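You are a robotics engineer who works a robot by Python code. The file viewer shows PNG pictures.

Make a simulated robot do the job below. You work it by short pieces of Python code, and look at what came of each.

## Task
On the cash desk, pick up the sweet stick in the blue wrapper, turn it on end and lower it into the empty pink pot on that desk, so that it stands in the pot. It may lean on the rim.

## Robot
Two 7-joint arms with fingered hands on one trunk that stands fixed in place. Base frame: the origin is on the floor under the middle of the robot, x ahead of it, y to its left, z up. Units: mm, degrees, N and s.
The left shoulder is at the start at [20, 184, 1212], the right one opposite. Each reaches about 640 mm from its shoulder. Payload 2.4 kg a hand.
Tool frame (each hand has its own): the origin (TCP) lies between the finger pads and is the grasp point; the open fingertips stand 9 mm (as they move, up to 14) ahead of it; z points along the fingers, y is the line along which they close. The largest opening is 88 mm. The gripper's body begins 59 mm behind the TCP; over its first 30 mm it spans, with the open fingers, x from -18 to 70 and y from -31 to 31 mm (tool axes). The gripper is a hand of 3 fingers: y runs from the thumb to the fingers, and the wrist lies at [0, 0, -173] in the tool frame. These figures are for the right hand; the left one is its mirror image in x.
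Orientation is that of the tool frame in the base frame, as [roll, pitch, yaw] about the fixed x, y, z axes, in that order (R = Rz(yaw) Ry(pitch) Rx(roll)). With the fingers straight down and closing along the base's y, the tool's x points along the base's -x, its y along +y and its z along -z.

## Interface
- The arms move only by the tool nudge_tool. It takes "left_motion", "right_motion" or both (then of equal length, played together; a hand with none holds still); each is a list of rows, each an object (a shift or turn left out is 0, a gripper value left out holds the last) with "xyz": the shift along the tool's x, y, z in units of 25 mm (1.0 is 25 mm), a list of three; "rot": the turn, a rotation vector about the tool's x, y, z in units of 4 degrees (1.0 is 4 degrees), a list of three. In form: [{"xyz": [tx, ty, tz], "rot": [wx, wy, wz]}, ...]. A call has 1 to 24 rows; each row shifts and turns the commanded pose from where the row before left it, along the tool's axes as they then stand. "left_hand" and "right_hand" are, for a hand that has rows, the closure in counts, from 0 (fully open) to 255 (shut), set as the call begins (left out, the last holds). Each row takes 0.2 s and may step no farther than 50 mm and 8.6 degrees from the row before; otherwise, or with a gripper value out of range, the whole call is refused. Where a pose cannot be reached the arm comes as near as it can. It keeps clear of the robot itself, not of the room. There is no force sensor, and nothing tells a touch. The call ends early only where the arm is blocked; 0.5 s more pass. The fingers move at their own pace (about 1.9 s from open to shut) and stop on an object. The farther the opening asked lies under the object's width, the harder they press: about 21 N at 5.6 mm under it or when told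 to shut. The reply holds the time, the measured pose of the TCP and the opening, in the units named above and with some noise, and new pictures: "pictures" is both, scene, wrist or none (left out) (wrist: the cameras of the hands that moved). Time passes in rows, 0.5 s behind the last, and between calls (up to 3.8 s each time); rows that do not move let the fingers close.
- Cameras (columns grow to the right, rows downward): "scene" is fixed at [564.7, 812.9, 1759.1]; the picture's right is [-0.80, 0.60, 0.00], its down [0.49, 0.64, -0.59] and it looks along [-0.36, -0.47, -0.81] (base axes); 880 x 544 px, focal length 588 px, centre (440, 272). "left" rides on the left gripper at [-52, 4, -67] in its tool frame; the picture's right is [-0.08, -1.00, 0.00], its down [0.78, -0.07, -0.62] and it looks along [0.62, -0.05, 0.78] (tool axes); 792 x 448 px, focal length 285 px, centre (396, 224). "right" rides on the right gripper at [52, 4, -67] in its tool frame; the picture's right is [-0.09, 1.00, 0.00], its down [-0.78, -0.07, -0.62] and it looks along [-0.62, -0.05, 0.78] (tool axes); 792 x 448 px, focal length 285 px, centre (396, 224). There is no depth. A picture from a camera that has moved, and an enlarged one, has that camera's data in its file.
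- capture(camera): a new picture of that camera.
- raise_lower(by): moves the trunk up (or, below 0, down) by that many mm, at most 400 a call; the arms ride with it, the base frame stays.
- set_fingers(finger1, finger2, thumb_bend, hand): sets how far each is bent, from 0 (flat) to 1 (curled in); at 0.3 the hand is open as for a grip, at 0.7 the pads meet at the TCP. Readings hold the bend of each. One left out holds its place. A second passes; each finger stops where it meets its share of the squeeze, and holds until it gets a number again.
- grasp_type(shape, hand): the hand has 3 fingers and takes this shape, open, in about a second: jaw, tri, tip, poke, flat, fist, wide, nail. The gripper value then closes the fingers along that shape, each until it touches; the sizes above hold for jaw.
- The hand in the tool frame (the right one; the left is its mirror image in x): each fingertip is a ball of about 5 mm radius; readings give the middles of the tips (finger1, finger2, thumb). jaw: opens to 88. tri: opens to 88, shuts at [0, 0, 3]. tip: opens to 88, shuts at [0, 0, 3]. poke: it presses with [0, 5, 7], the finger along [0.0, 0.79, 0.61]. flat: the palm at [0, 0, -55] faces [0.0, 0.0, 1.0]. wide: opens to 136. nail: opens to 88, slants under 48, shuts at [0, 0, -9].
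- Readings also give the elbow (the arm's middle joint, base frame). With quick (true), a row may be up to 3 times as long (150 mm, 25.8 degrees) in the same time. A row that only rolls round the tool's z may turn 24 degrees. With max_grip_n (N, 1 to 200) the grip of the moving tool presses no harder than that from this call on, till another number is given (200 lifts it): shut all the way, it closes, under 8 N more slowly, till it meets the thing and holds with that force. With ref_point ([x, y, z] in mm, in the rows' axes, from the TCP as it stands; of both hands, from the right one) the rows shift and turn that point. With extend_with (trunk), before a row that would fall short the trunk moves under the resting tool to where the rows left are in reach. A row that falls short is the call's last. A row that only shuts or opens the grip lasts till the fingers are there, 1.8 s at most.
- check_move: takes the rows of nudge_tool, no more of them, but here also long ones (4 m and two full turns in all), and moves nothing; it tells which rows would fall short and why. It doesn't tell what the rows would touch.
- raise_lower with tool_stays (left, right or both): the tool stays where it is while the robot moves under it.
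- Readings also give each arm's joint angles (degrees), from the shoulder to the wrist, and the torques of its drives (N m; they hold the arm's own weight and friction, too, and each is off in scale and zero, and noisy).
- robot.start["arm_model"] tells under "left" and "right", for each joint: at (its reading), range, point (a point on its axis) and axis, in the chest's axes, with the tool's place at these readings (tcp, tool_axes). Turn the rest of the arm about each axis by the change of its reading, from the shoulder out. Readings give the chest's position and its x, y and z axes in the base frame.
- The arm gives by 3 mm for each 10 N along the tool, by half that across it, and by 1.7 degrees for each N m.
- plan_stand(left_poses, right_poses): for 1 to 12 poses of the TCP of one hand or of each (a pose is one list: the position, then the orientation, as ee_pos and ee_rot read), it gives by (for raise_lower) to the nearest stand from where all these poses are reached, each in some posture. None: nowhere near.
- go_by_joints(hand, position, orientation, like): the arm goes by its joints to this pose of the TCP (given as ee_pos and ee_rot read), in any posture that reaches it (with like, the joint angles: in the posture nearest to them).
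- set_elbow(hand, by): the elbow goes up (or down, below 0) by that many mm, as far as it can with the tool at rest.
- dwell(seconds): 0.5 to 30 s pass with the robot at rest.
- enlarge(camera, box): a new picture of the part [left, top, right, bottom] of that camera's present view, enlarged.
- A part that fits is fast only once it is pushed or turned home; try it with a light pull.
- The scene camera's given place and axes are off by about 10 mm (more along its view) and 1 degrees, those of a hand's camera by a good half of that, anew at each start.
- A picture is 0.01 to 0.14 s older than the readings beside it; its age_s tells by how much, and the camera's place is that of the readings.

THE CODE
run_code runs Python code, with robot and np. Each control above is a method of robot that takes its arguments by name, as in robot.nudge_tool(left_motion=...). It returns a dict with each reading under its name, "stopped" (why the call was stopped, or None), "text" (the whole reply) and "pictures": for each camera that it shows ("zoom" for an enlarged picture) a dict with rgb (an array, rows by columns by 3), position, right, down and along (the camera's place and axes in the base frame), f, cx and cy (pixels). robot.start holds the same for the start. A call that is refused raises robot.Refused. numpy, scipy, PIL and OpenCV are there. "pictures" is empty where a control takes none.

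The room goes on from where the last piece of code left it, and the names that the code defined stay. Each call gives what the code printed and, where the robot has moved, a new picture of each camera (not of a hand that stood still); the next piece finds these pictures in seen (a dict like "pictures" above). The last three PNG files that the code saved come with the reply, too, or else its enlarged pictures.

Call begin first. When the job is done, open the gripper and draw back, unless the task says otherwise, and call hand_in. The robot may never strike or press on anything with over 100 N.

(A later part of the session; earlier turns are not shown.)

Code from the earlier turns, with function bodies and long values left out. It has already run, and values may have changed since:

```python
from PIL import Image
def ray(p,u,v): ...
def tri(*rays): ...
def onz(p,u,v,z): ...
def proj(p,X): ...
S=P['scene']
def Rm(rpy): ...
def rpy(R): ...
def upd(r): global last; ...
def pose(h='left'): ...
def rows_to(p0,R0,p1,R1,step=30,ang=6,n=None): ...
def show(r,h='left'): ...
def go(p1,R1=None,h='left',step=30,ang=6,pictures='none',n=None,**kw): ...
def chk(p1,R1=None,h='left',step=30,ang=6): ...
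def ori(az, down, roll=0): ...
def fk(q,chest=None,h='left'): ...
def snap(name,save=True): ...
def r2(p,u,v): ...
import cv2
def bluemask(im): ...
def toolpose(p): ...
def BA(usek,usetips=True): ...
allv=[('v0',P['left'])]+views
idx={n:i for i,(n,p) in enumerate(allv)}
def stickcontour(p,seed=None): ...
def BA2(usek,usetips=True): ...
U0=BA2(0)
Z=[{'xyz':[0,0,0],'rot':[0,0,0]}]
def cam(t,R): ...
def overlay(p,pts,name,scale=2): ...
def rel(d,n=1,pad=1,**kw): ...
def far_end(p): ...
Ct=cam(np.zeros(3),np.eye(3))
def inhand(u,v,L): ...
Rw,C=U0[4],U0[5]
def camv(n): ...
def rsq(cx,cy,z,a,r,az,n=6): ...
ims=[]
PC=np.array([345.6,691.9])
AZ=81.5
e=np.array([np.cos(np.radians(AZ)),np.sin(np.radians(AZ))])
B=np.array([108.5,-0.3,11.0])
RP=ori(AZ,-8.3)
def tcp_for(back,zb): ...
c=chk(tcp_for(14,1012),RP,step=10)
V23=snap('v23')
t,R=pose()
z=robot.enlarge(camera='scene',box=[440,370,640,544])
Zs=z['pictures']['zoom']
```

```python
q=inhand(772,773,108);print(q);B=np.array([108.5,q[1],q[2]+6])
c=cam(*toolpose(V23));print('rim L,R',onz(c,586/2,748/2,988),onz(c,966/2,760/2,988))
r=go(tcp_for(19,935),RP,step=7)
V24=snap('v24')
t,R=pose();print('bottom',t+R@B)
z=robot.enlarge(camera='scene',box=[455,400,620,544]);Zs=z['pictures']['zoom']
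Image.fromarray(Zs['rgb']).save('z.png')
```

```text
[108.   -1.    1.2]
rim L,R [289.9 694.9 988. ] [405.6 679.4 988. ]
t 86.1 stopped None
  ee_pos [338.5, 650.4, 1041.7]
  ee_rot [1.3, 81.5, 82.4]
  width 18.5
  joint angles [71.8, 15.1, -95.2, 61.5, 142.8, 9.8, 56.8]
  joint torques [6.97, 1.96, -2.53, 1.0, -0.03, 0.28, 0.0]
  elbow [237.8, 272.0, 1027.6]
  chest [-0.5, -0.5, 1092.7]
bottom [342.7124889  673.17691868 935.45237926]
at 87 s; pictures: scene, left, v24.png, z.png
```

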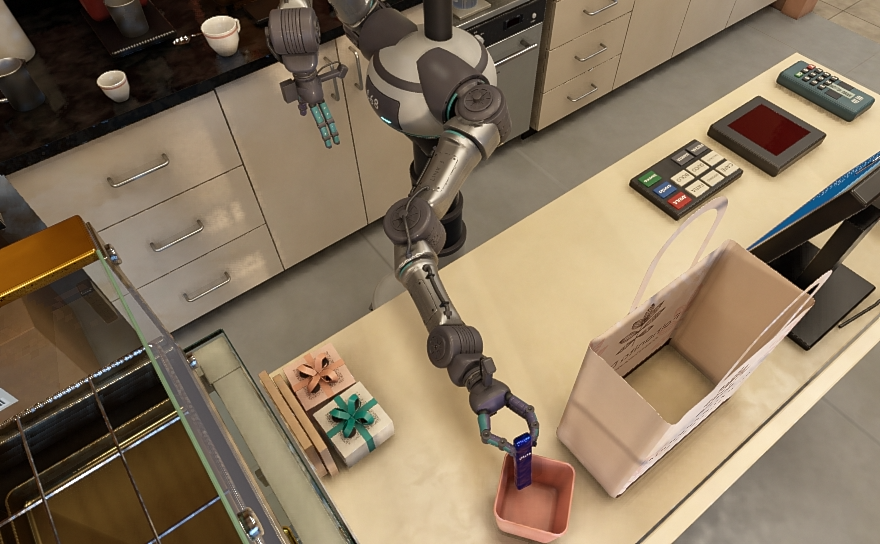

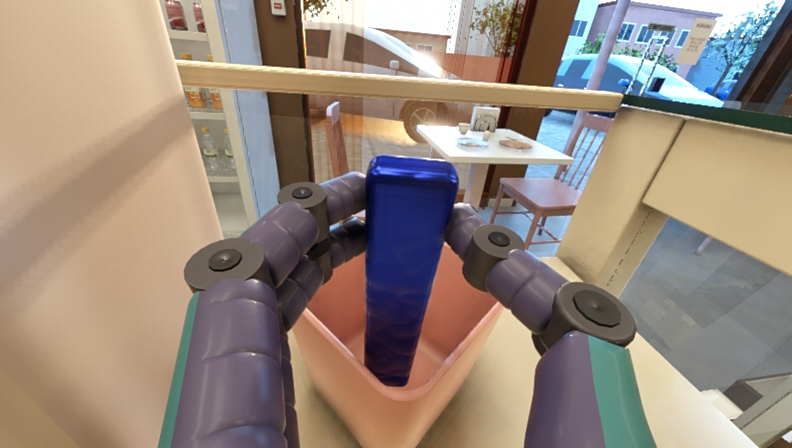

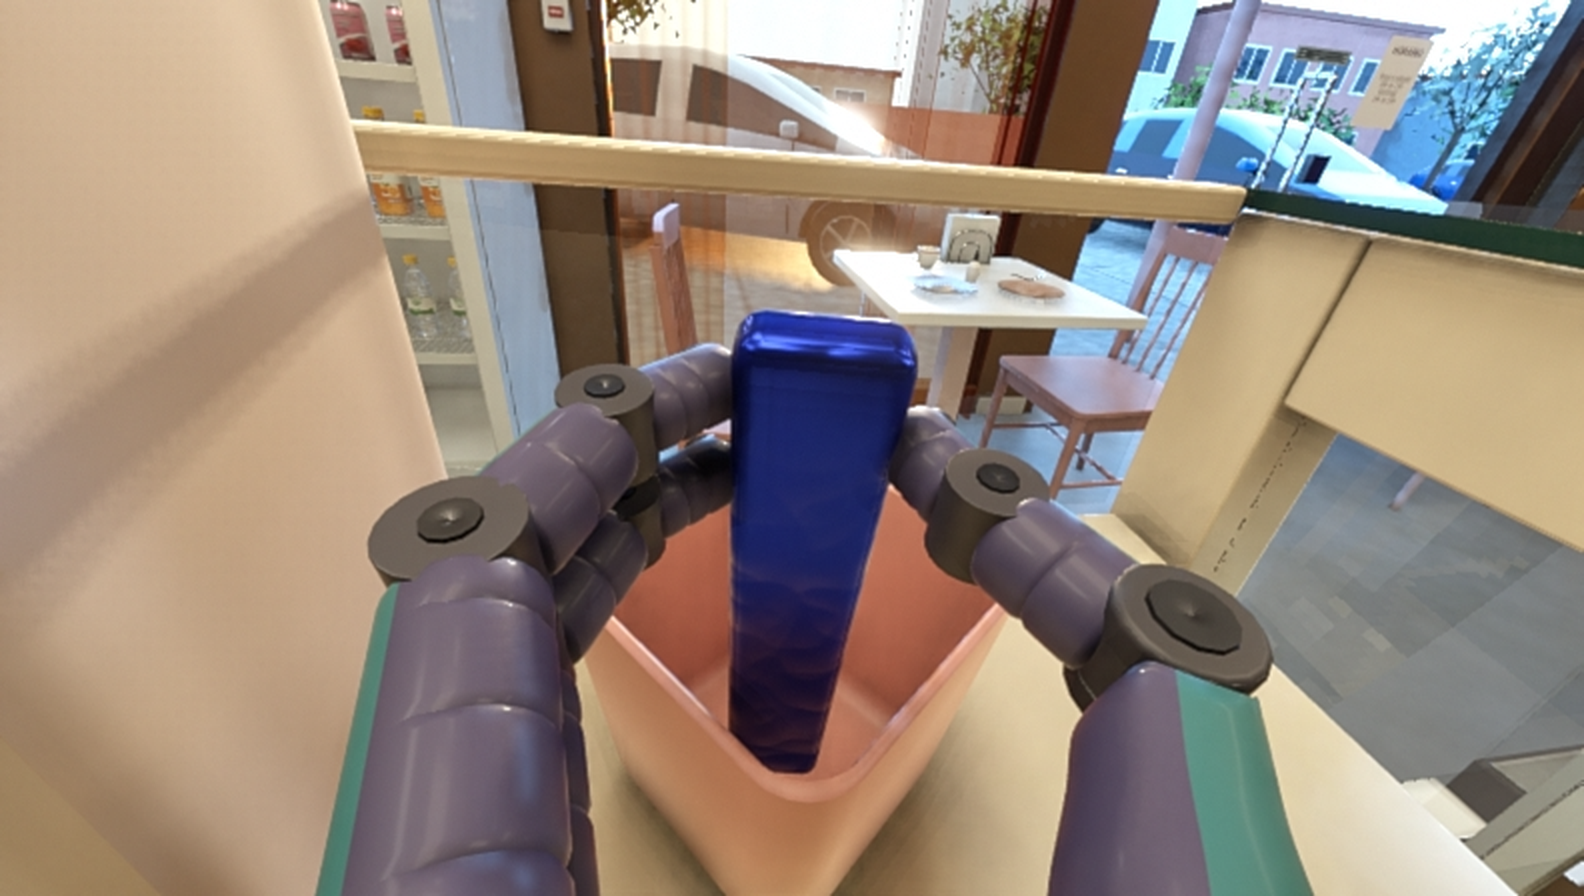

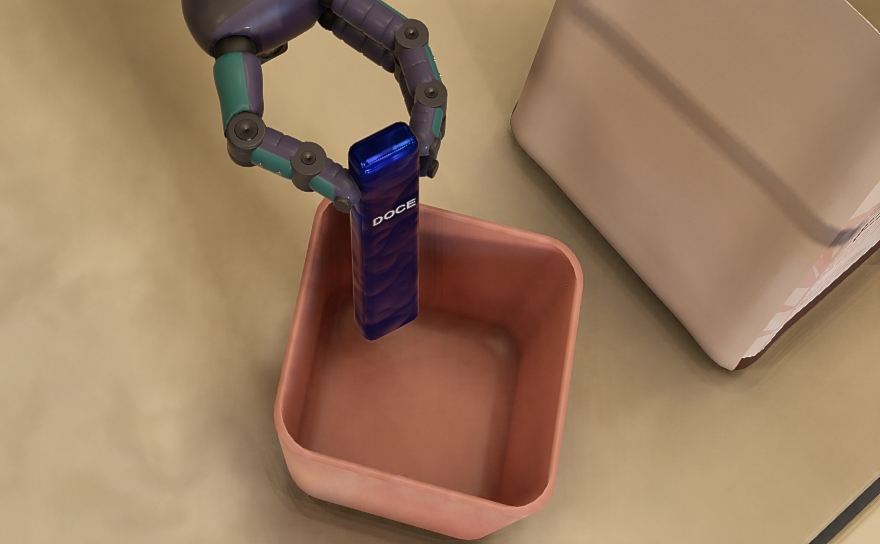

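```python
c=cam(*toolpose(V24));t,R=pose()
lat=np.array([e[1],-e[0]])
for nm,uv in dict(Nin=(800,780),Nout=(800,802),Lwall=(700,702),Rwall=(912,705)).items():
    q=onz(c,uv[0]/2,uv[1]/2,988);print(nm,q,'along',round((q[:2]-PC)@e,1),'right',round((q[:2]-PC)@lat,1))
print('tcp along/right',(t[:2]-PC)@e,(t[:2]-PC)@lat)
rel([*(2.0*lat-1.5*e),-21],n=6)
V25=snap('v25')
t,R=pose();print('bottom',t+R@B)
z=robot.enlarge(camera='scene',box=[455,400,620,544]);Zs=z['pictures']['zoom']
Image.fromarray(Zs['rgb']).save('z.png')
```

```text
Nin [338.8 635.9 988. ] along -56.4 right 1.6
Nout [338.2 632.4 988. ] along -59.9 right 1.5
Lwall [322.7 652.2 988. ] along -42.6 right -16.8
Rwall [362.5 647.5 988. ] along -41.4 right 23.3
tcp along/right -42.09360514853979 -0.8879220679907944
[np.float64(1.7563176100294178), np.float64(-1.7791426173020963), -21] None [337.5, 648.4, 1021.8] [1.1, 81.5, 82.2] [6.6, 1.23, -2.68, 1.24, -0.05, 0.23, 0.02] 18.5 [4.3, 3.5, 3.4]
bottom [341.76768629 671.16941119 915.5529729 ]
at 89 s; pictures: scene, left, v25.png, z.png
```

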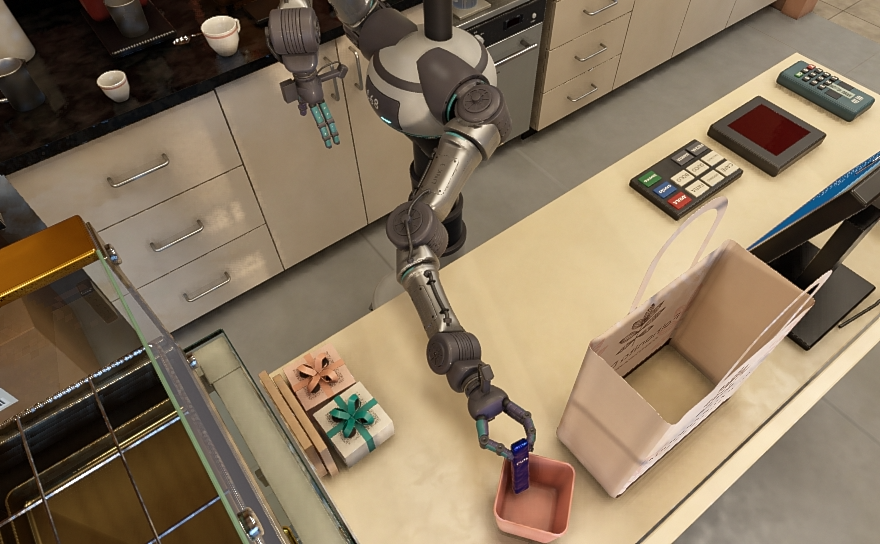

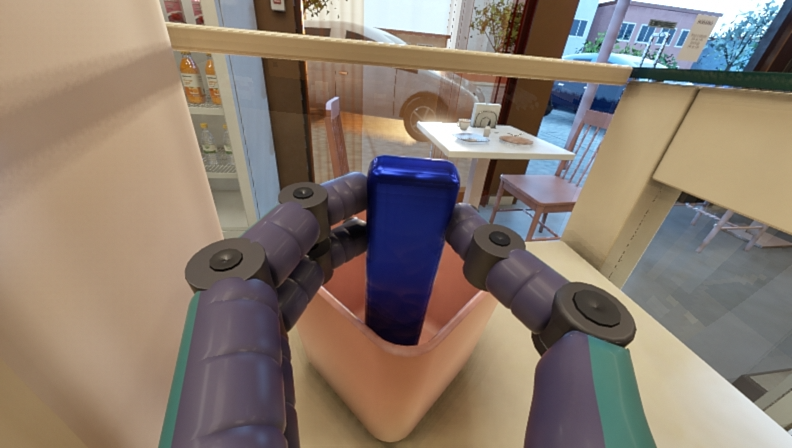

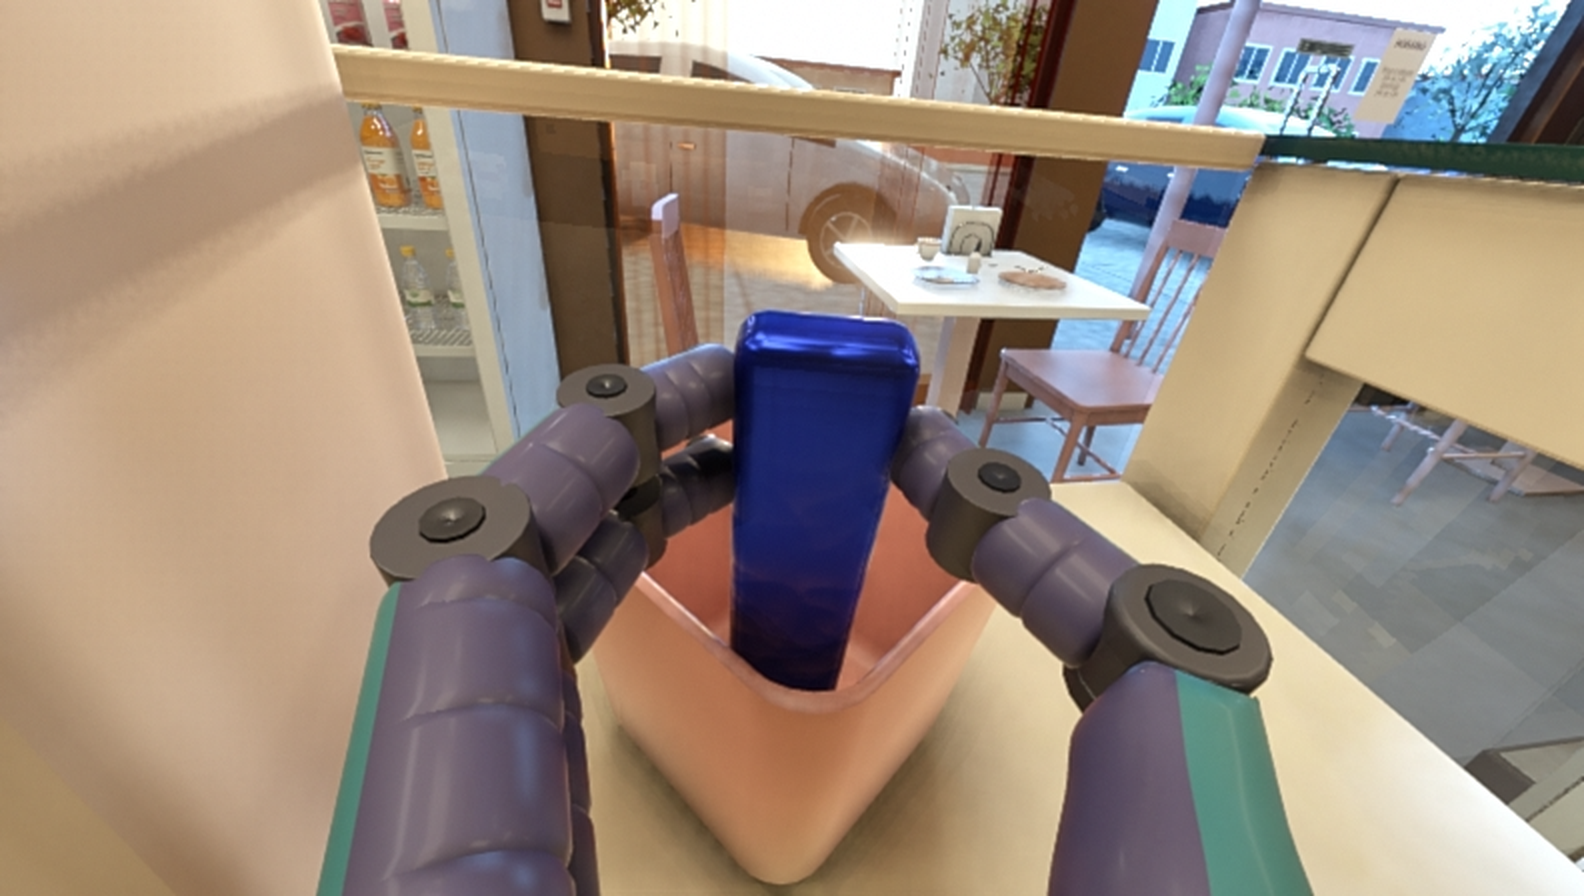

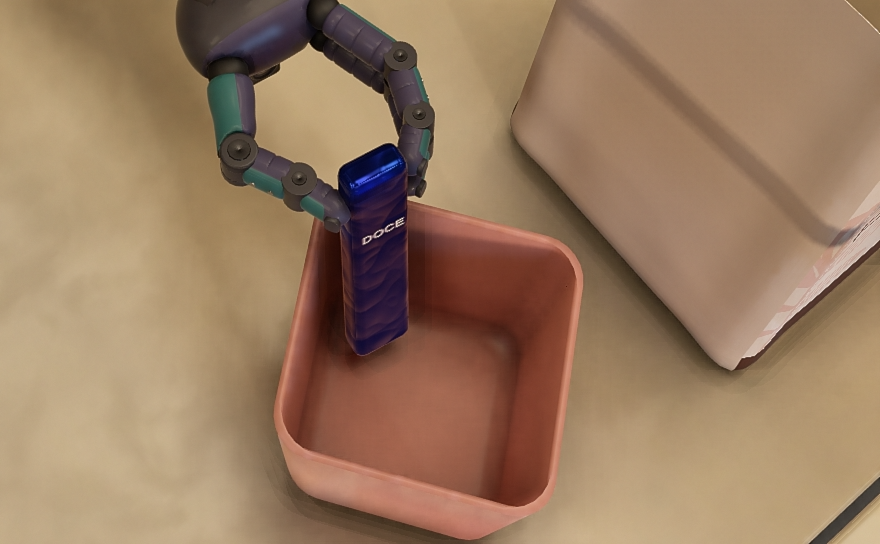

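```python
def topedge():
    p=robot.capture(camera='left')['pictures']['left'];a=p['rgb'][140:185,390:440].astype(float)
    g=a[...,0].mean(1);th=(g[:8].mean()+g[-12:].mean())/2
    i=np.argmax(g<th);return round(140+i-1+(g[i-1]-th)/(g[i-1]-g[i]),2)
rel([*(1.5*lat-1.5*e),-4],n=2)
t0=topedge();print(t0)
for i in range(7):
    r=rel([0,0,-1.5]);te=topedge();t,R=pose();print('   top',te,'bottom',(t+R@B).round(1))
    if abs(te-t0)>1.2 or r['left_joint torques'][0]<5.7: break
V26=snap('v26')
z=robot.enlarge(camera='scene',box=[455,400,620,544]);Zs=z['pictures']['zoom']
Image.fromarray(Zs['rgb']).save('z.png')
```

```text
[np.float64(1.2618096783484594), np.float64(-1.7052379117372911), -4] None [338.7, 645.7, 1017.6] [1.2, 81.5, 82.4] [6.51, 1.37, -2.59, 1.2, -0.03, 0.23, 0.03] 18.5 [4.3, 3.5, 3.4]
156.99
[0, 0, -1.5] None [339.9, 646.3, 1016.1] [1.1, 81.7, 82.3] [6.4, 2.25, -2.41, 1.0, -0.04, 0.3, 0.04] 18.5 [4.3, 3.5, 3.4]
   top 157.06 bottom [344.1 668.7 909.8]
[0, 0, -1.5] None [339.3, 646.7, 1013.6] [1.3, 81.6, 82.5] [6.6, 1.29, -2.64, 1.28, -0.03, 0.26, 0.02] 18.5 [4.3, 3.5, 3.4]
   top 157.08 bottom [343.4 669.3 907.3]
[0, 0, -1.5] None [339.9, 645.9, 1012.7] [1.2, 81.7, 82.5] [6.44, 2.19, -2.38, 1.06, -0.05, 0.31, 0.02] 18.5 [4.3, 3.5, 3.4]
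   top 157.13 bottom [344.  668.3 906.4]
[0, 0, -1.5] None [339.1, 646.7, 1011.0] [1.3, 81.6, 82.4] [6.77, 1.8, -2.44, 1.09, -0.05, 0.28, -0.01] 18.5 [3.8, 3.5, 3.4]
   top 157.2 bottom [343.3 669.3 904.7]
[0, 0, -1.5] None [338.8, 646.8, 1010.9] [1.2, 81.6, 82.4] [6.71, 2.1, -1.96, 0.72, -0.06, 0.2, -0.04] 18.6 [2.7, 2.5, 3.4]
   top 157.68 bottom [343.  669.4 904.6]
[0, 0, -1.5] None [338.7, 646.6, 1010.5] [1.2, 81.4, 82.2] [5.54, 1.44, -1.55, 0.53, 0.01, -0.22, 0.03] 18.6 [2.7, 2.5, 3.4]
   top 156.77 bottom [343.  669.5 904.3]
at 93 s; pictures: scene, left, v26.png, z.png
```

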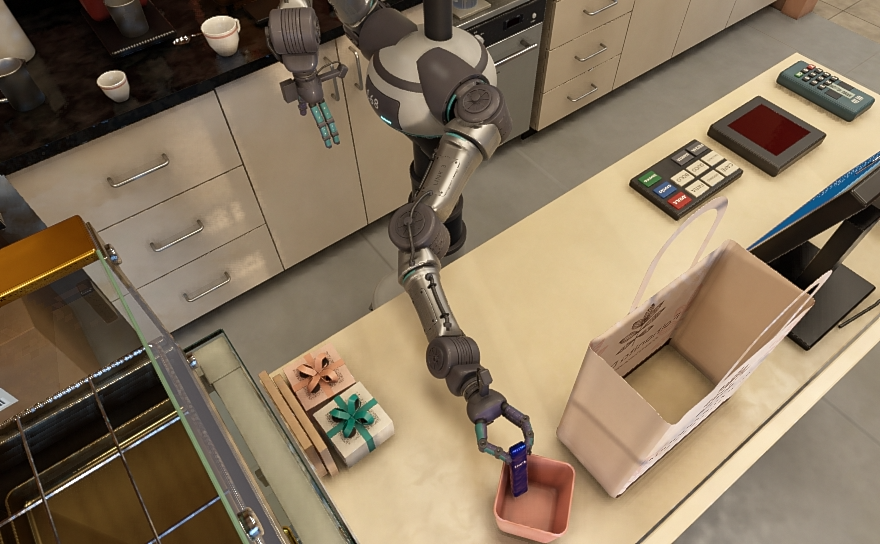

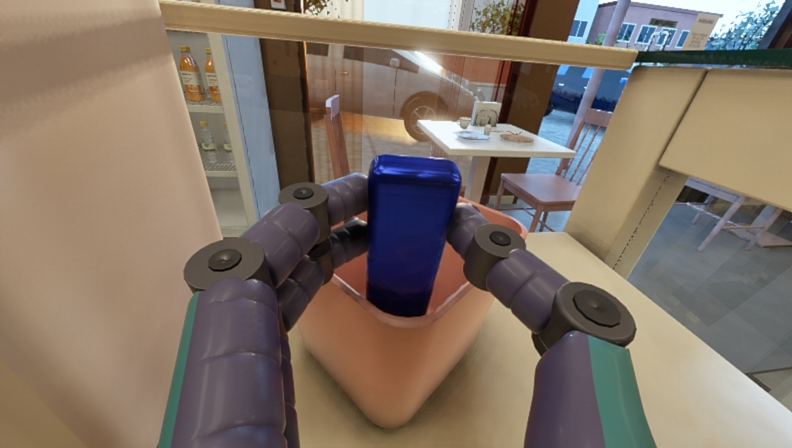

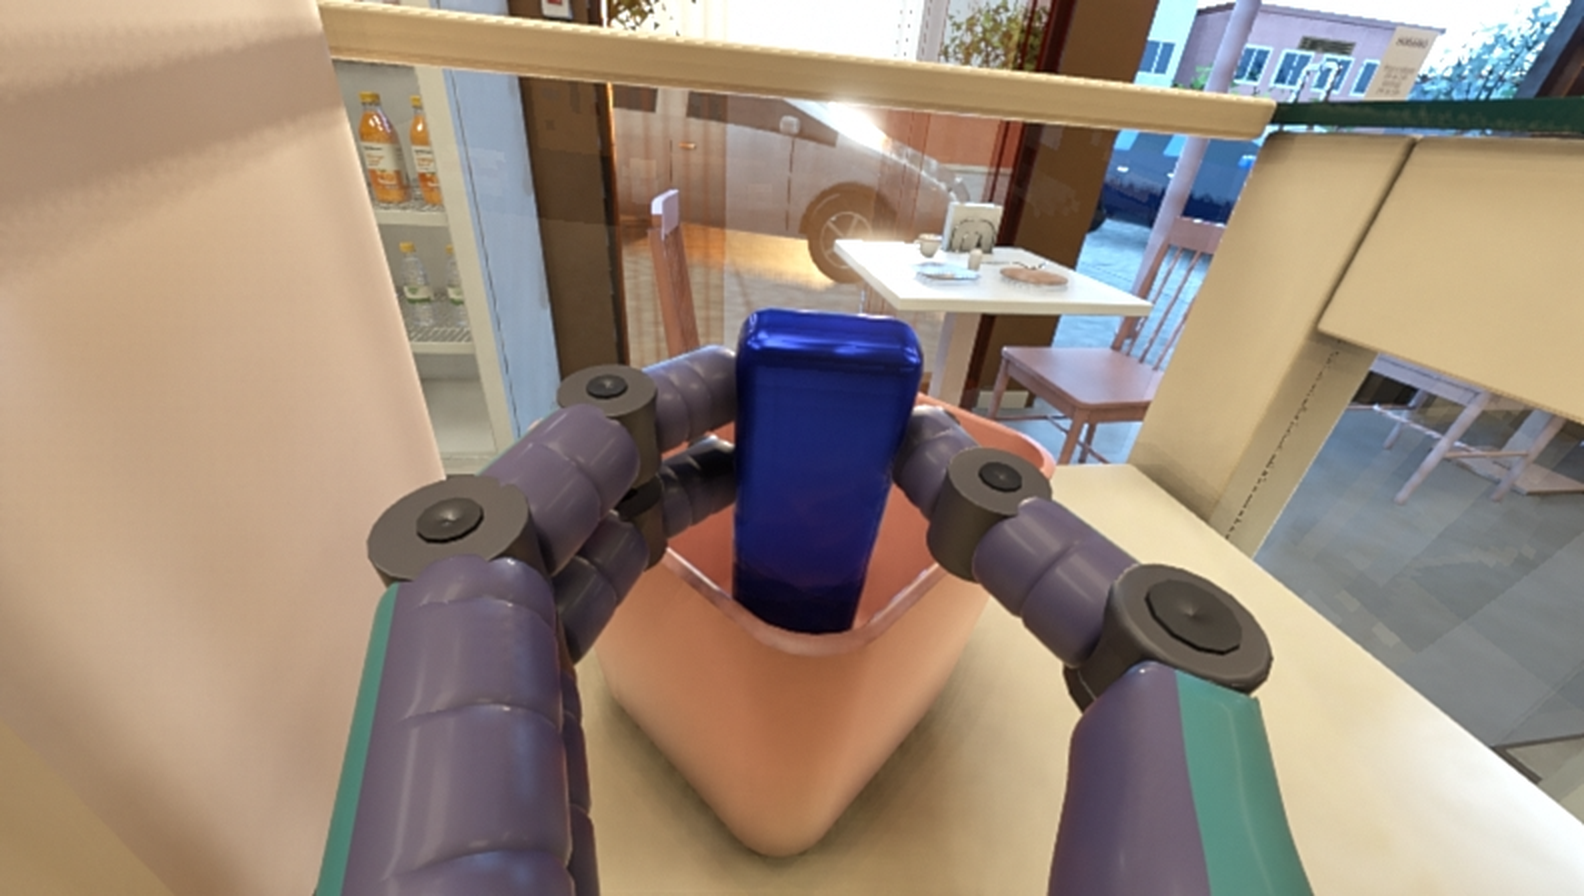

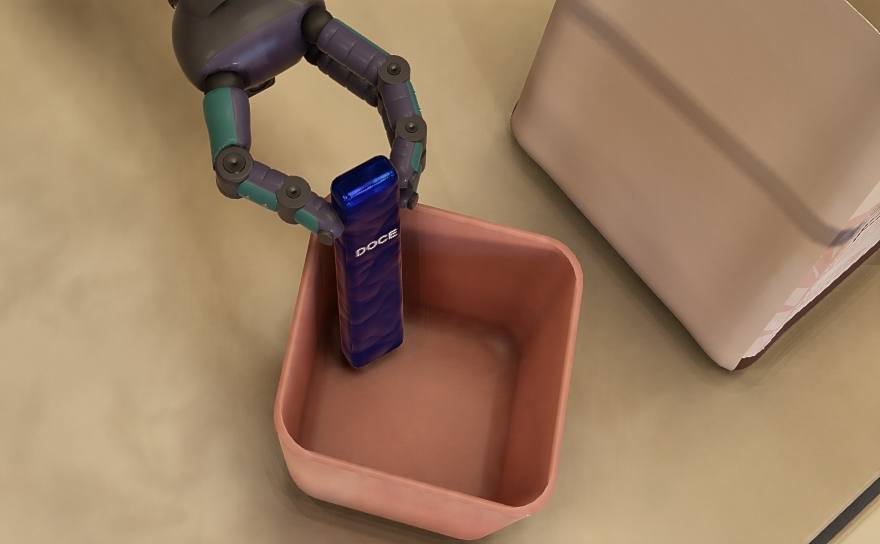

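```python
rel([*(-2.5*e+0.5*lat),1.0],n=2)
r=upd(robot.nudge_tool(left_motion=Z*6,left_hand=140,pictures='none'));show(r)
robot.dwell(seconds=1)
V27=snap('v27')
z=robot.enlarge(camera='scene',box=[455,400,620,544]);Zs=z['pictures']['zoom']
Image.fromarray(Zs['rgb']).save('z.png')
```

```text
[np.float64(0.12498440385693205), np.float64(-2.5464443639695977), 1.0] None [341.0, 646.4, 1009.3] [1.5, 81.8, 82.6] [7.12, 1.61, -2.42, 1.13, -0.06, 0.28, 0.01] 18.6 [2.7, 2.5, 3.4]
t 96.3 stopped None
  ee_pos [340.8, 646.4, 1009.6]
  ee_rot [1.2, 81.6, 82.4]
  width 39.3
  joint angles [68.2, 15.1, -92.4, 58.0, 143.2, 14.7, 58.5]
  joint torques [6.65, 1.73, -2.44, 1.03, -0.05, 0.24, 0.0]
  elbow [228.7, 271.5, 1012.3]
  chest [-0.5, -0.6, 1092.7]
at 98 s; pictures: scene, left, v27.png, z.png
```

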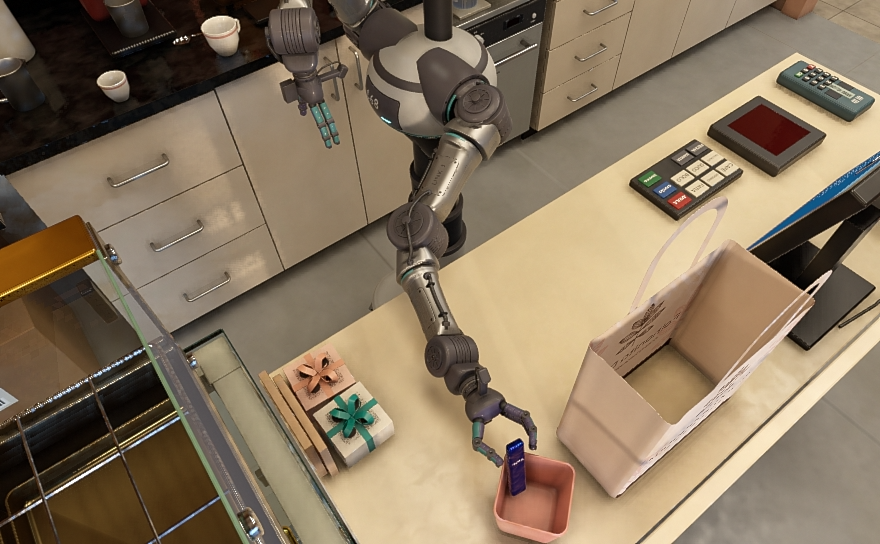

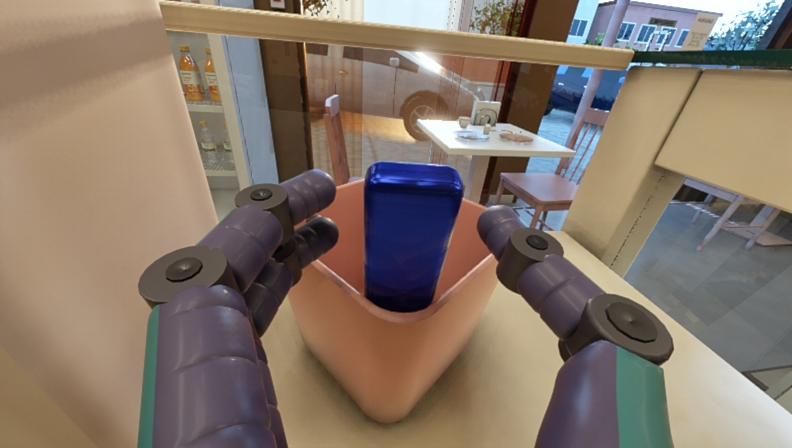

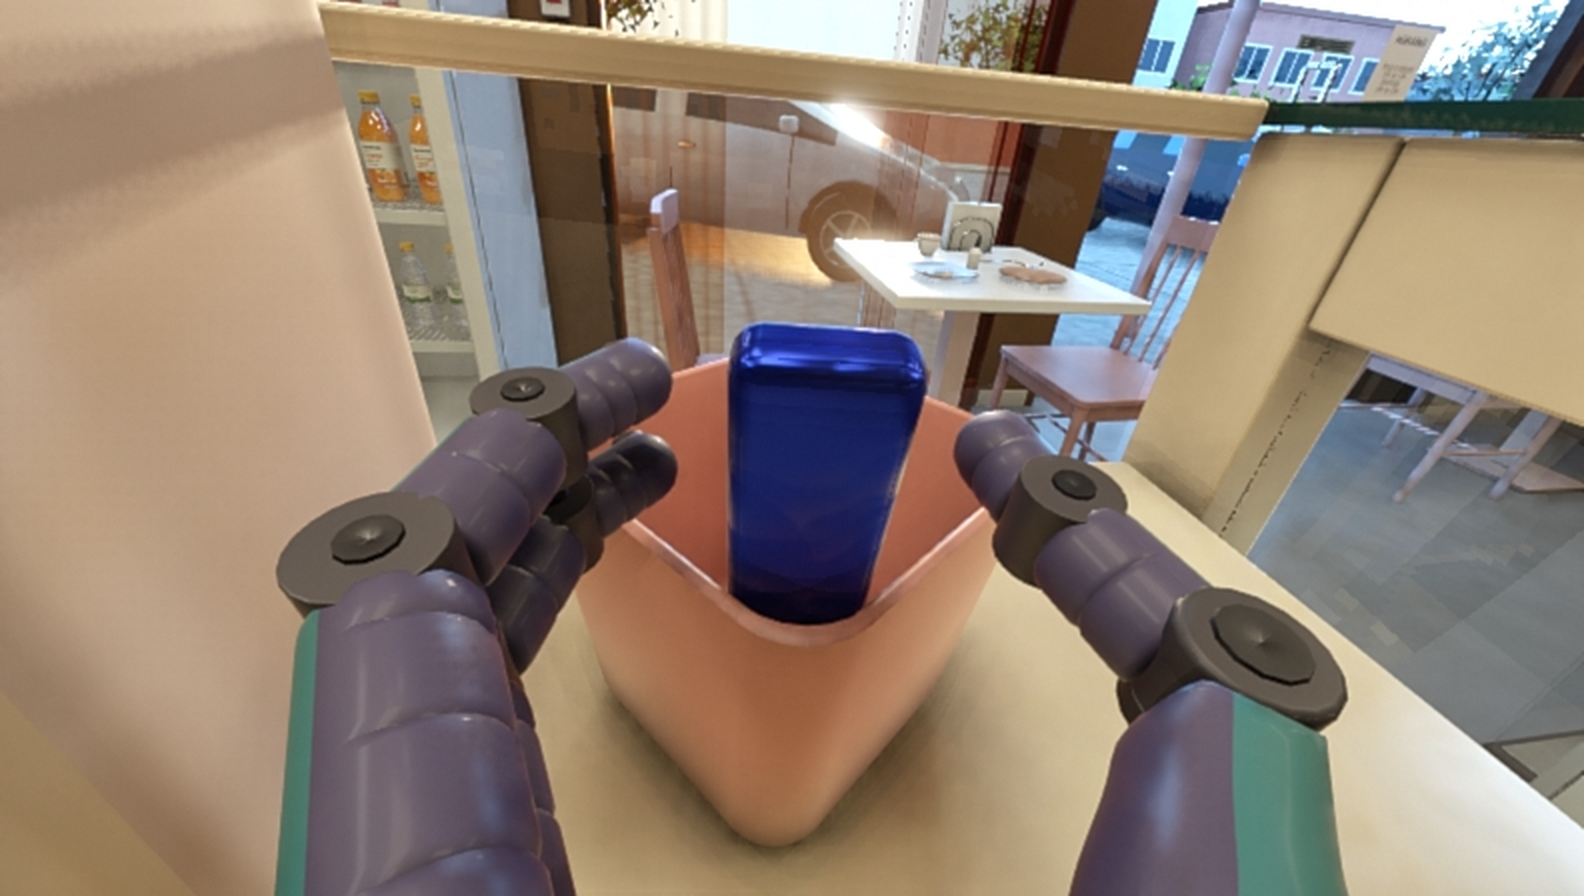

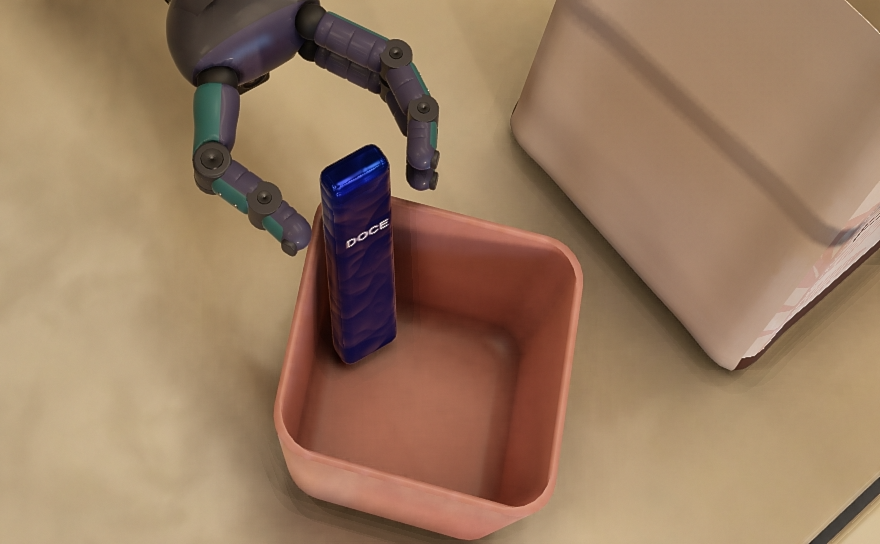

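```python
upd(robot.nudge_tool(left_motion=Z*3,left_hand=100,pictures='none'))
rel([*(-40*e),15],n=6)
rel([*(-70*e),70],n=7)
r=upd(robot.nudge_tool(left_motion=Z*6,left_hand=0,pictures='none'))
r=go([320,510,1110],ori(76,15),step=12,ang=4)
za=robot.enlarge(camera='scene',box=[455,400,620,544])['pictures']['zoom']
robot.dwell(seconds=10)
V28=snap('v28')
zb=robot.enlarge(camera='scene',box=[455,400,620,544])['pictures']['zoom']
Image.fromarray(zb['rgb']).save('z.png')
def bl(p):
    a=p['rgb'].astype(float);m=(a[...,2]>a[...,0]+8)&(a[...,2]>a[...,1]+15);m[:130]=0;ys,xs=np.nonzero(m);return xs.mean().round(1),ys.mean().round(1),len(xs)
print(bl(za),bl(zb))
Sn=robot.capture(camera='scene')['pictures']['scene']
Image.fromarray(np.vstack([S['rgb'],Sn['rgb']])).save('cmp.png')
```

```text
[np.float64(-5.912376445184422), np.float64(-39.56063453447668), 15] None [335.2, 604.4, 1024.3] [1.4, 81.5, 82.5] [6.9, 1.46, -2.64, 1.04, -0.04, 0.34, -0.02] 52.5 [3.2, 3.1, 3.7]
[np.float64(-10.346658779072738), np.float64(-69.23111043533417), 70] None [323.7, 536.1, 1095.4] [1.5, 81.7, 82.6] [7.21, 0.62, -2.81, 0.74, 0.01, 0.33, 0.0] 52.5 [3.2, 3.1, 3.7]
t 106.6 stopped None
  ee_pos [320.7, 509.5, 1108.2]
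  ee_rot [180.0, 75.0, -103.6]
  width 88.0
  joint angles [76.5, -12.9, -119.8, 107.9, 114.0, -46.1, 73.3]
  joint torques [6.65, 0.24, -2.75, 0.34, -0.01, 0.25, 0.04]
  elbow [254.7, 154.1, 1049.0]
  chest [0.8, 0.0, 1091.3]
(np.float64(361.1), np.float64(247.3), 9246) (np.float64(361.0), np.float64(247.4), 9263)
at 117 s; pictures: scene, left, v28.png, z.png, cmp.png
```

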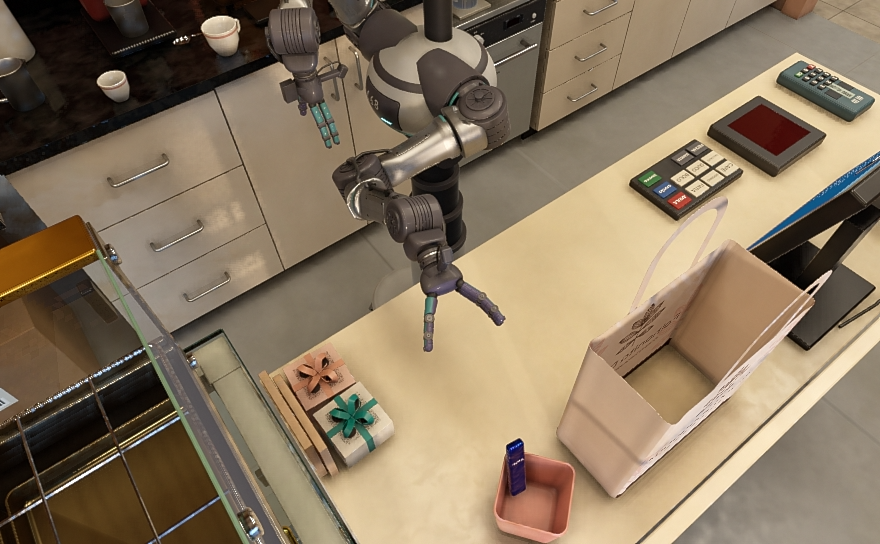

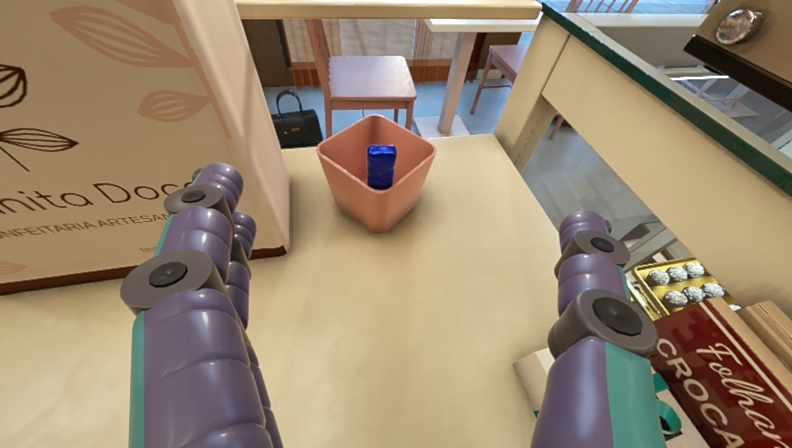

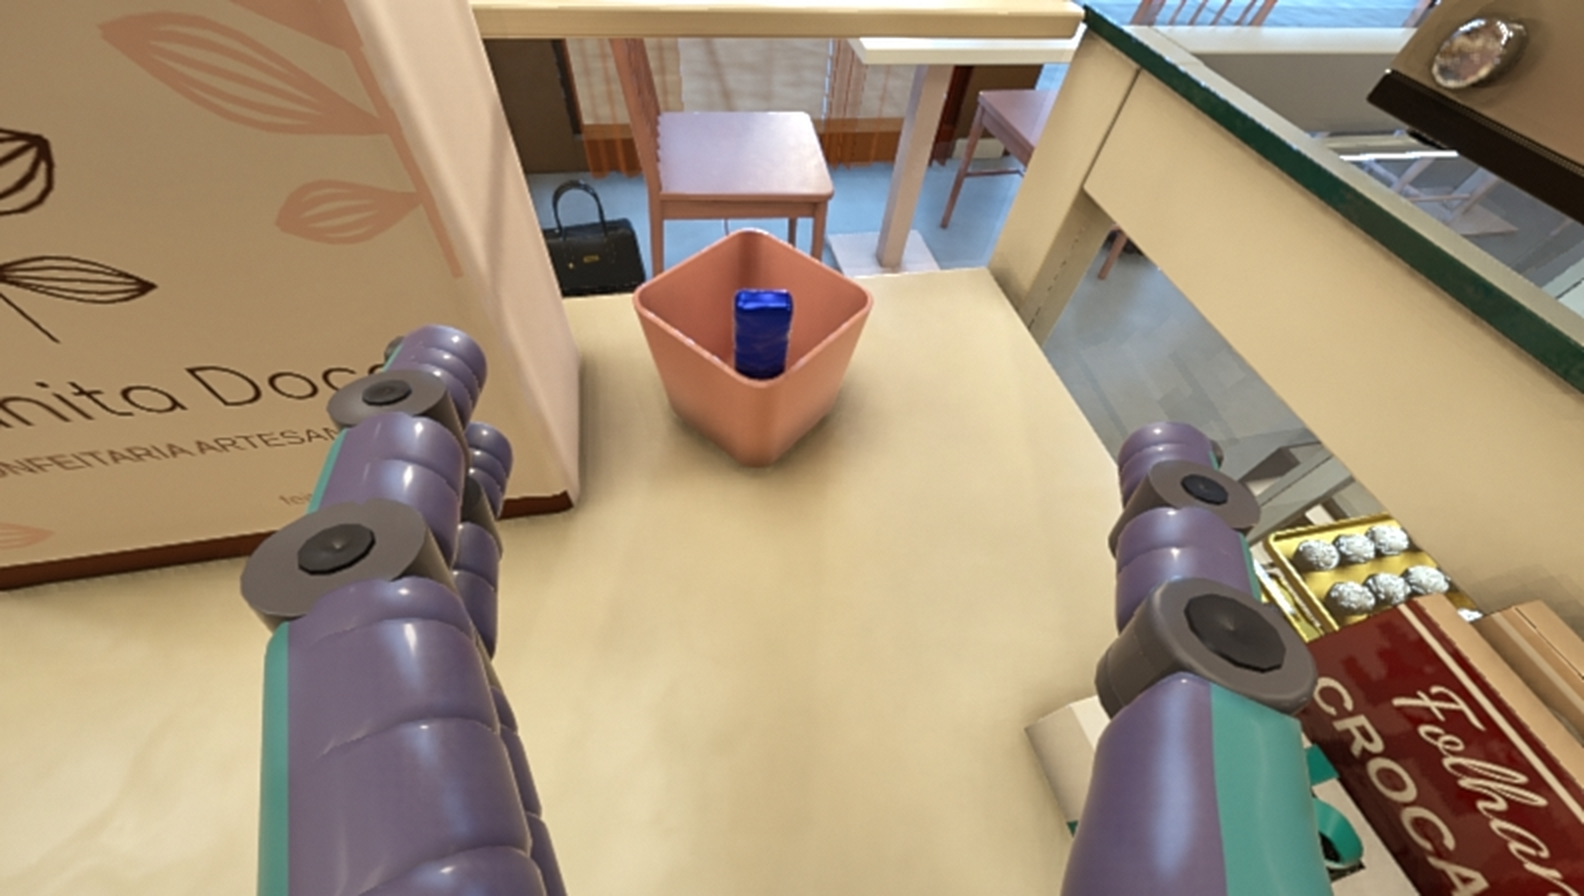

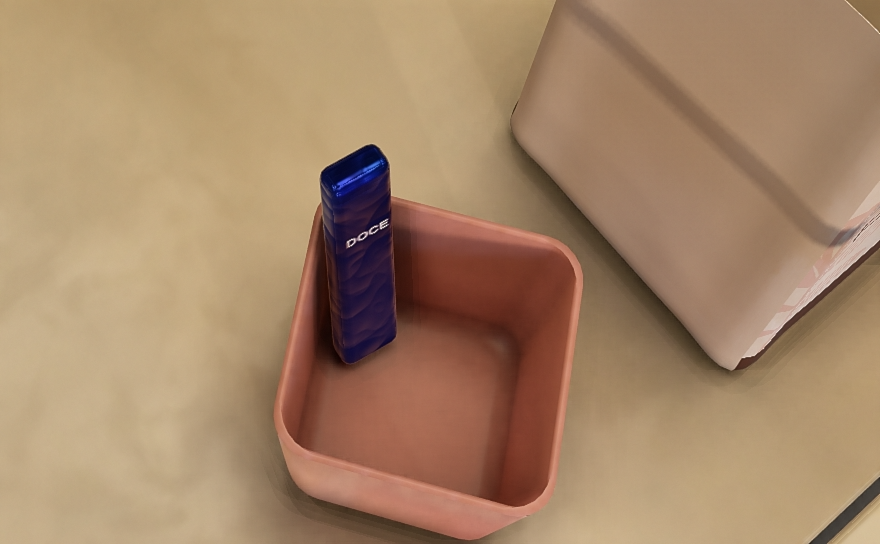

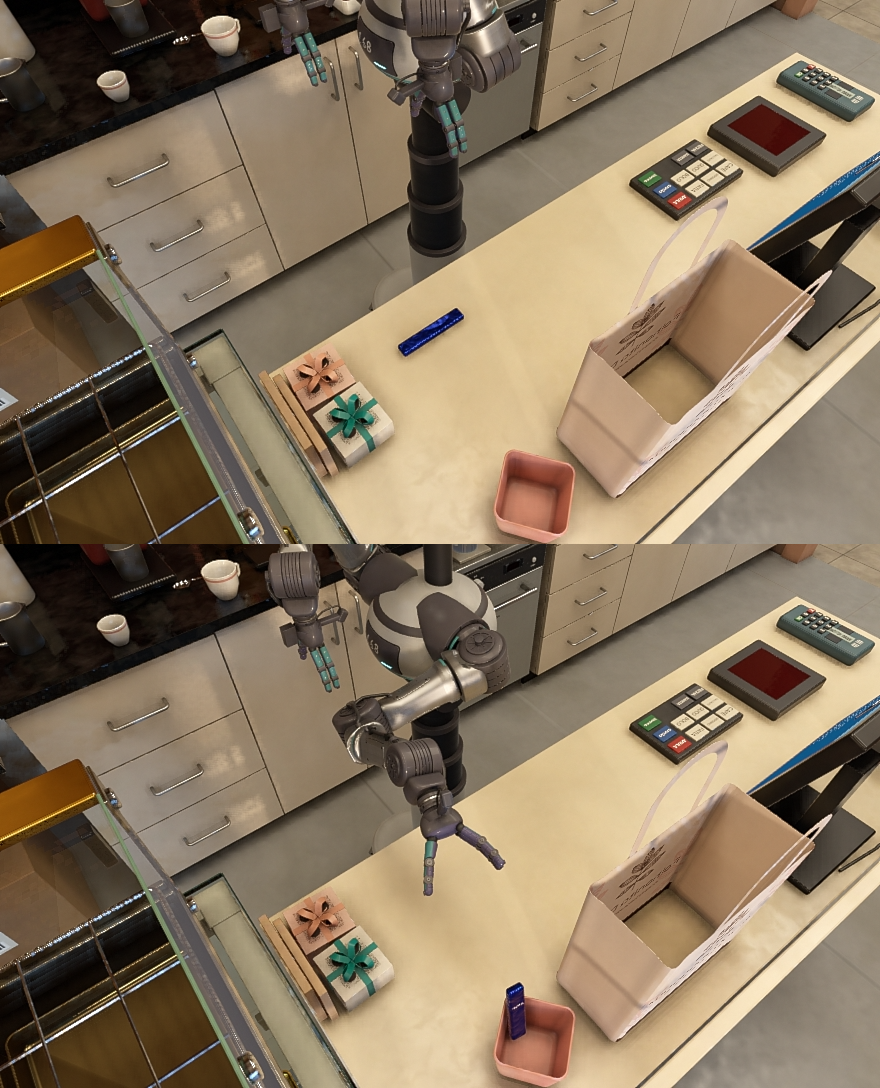

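Request:
hand_in()

```text
Handed in.
```

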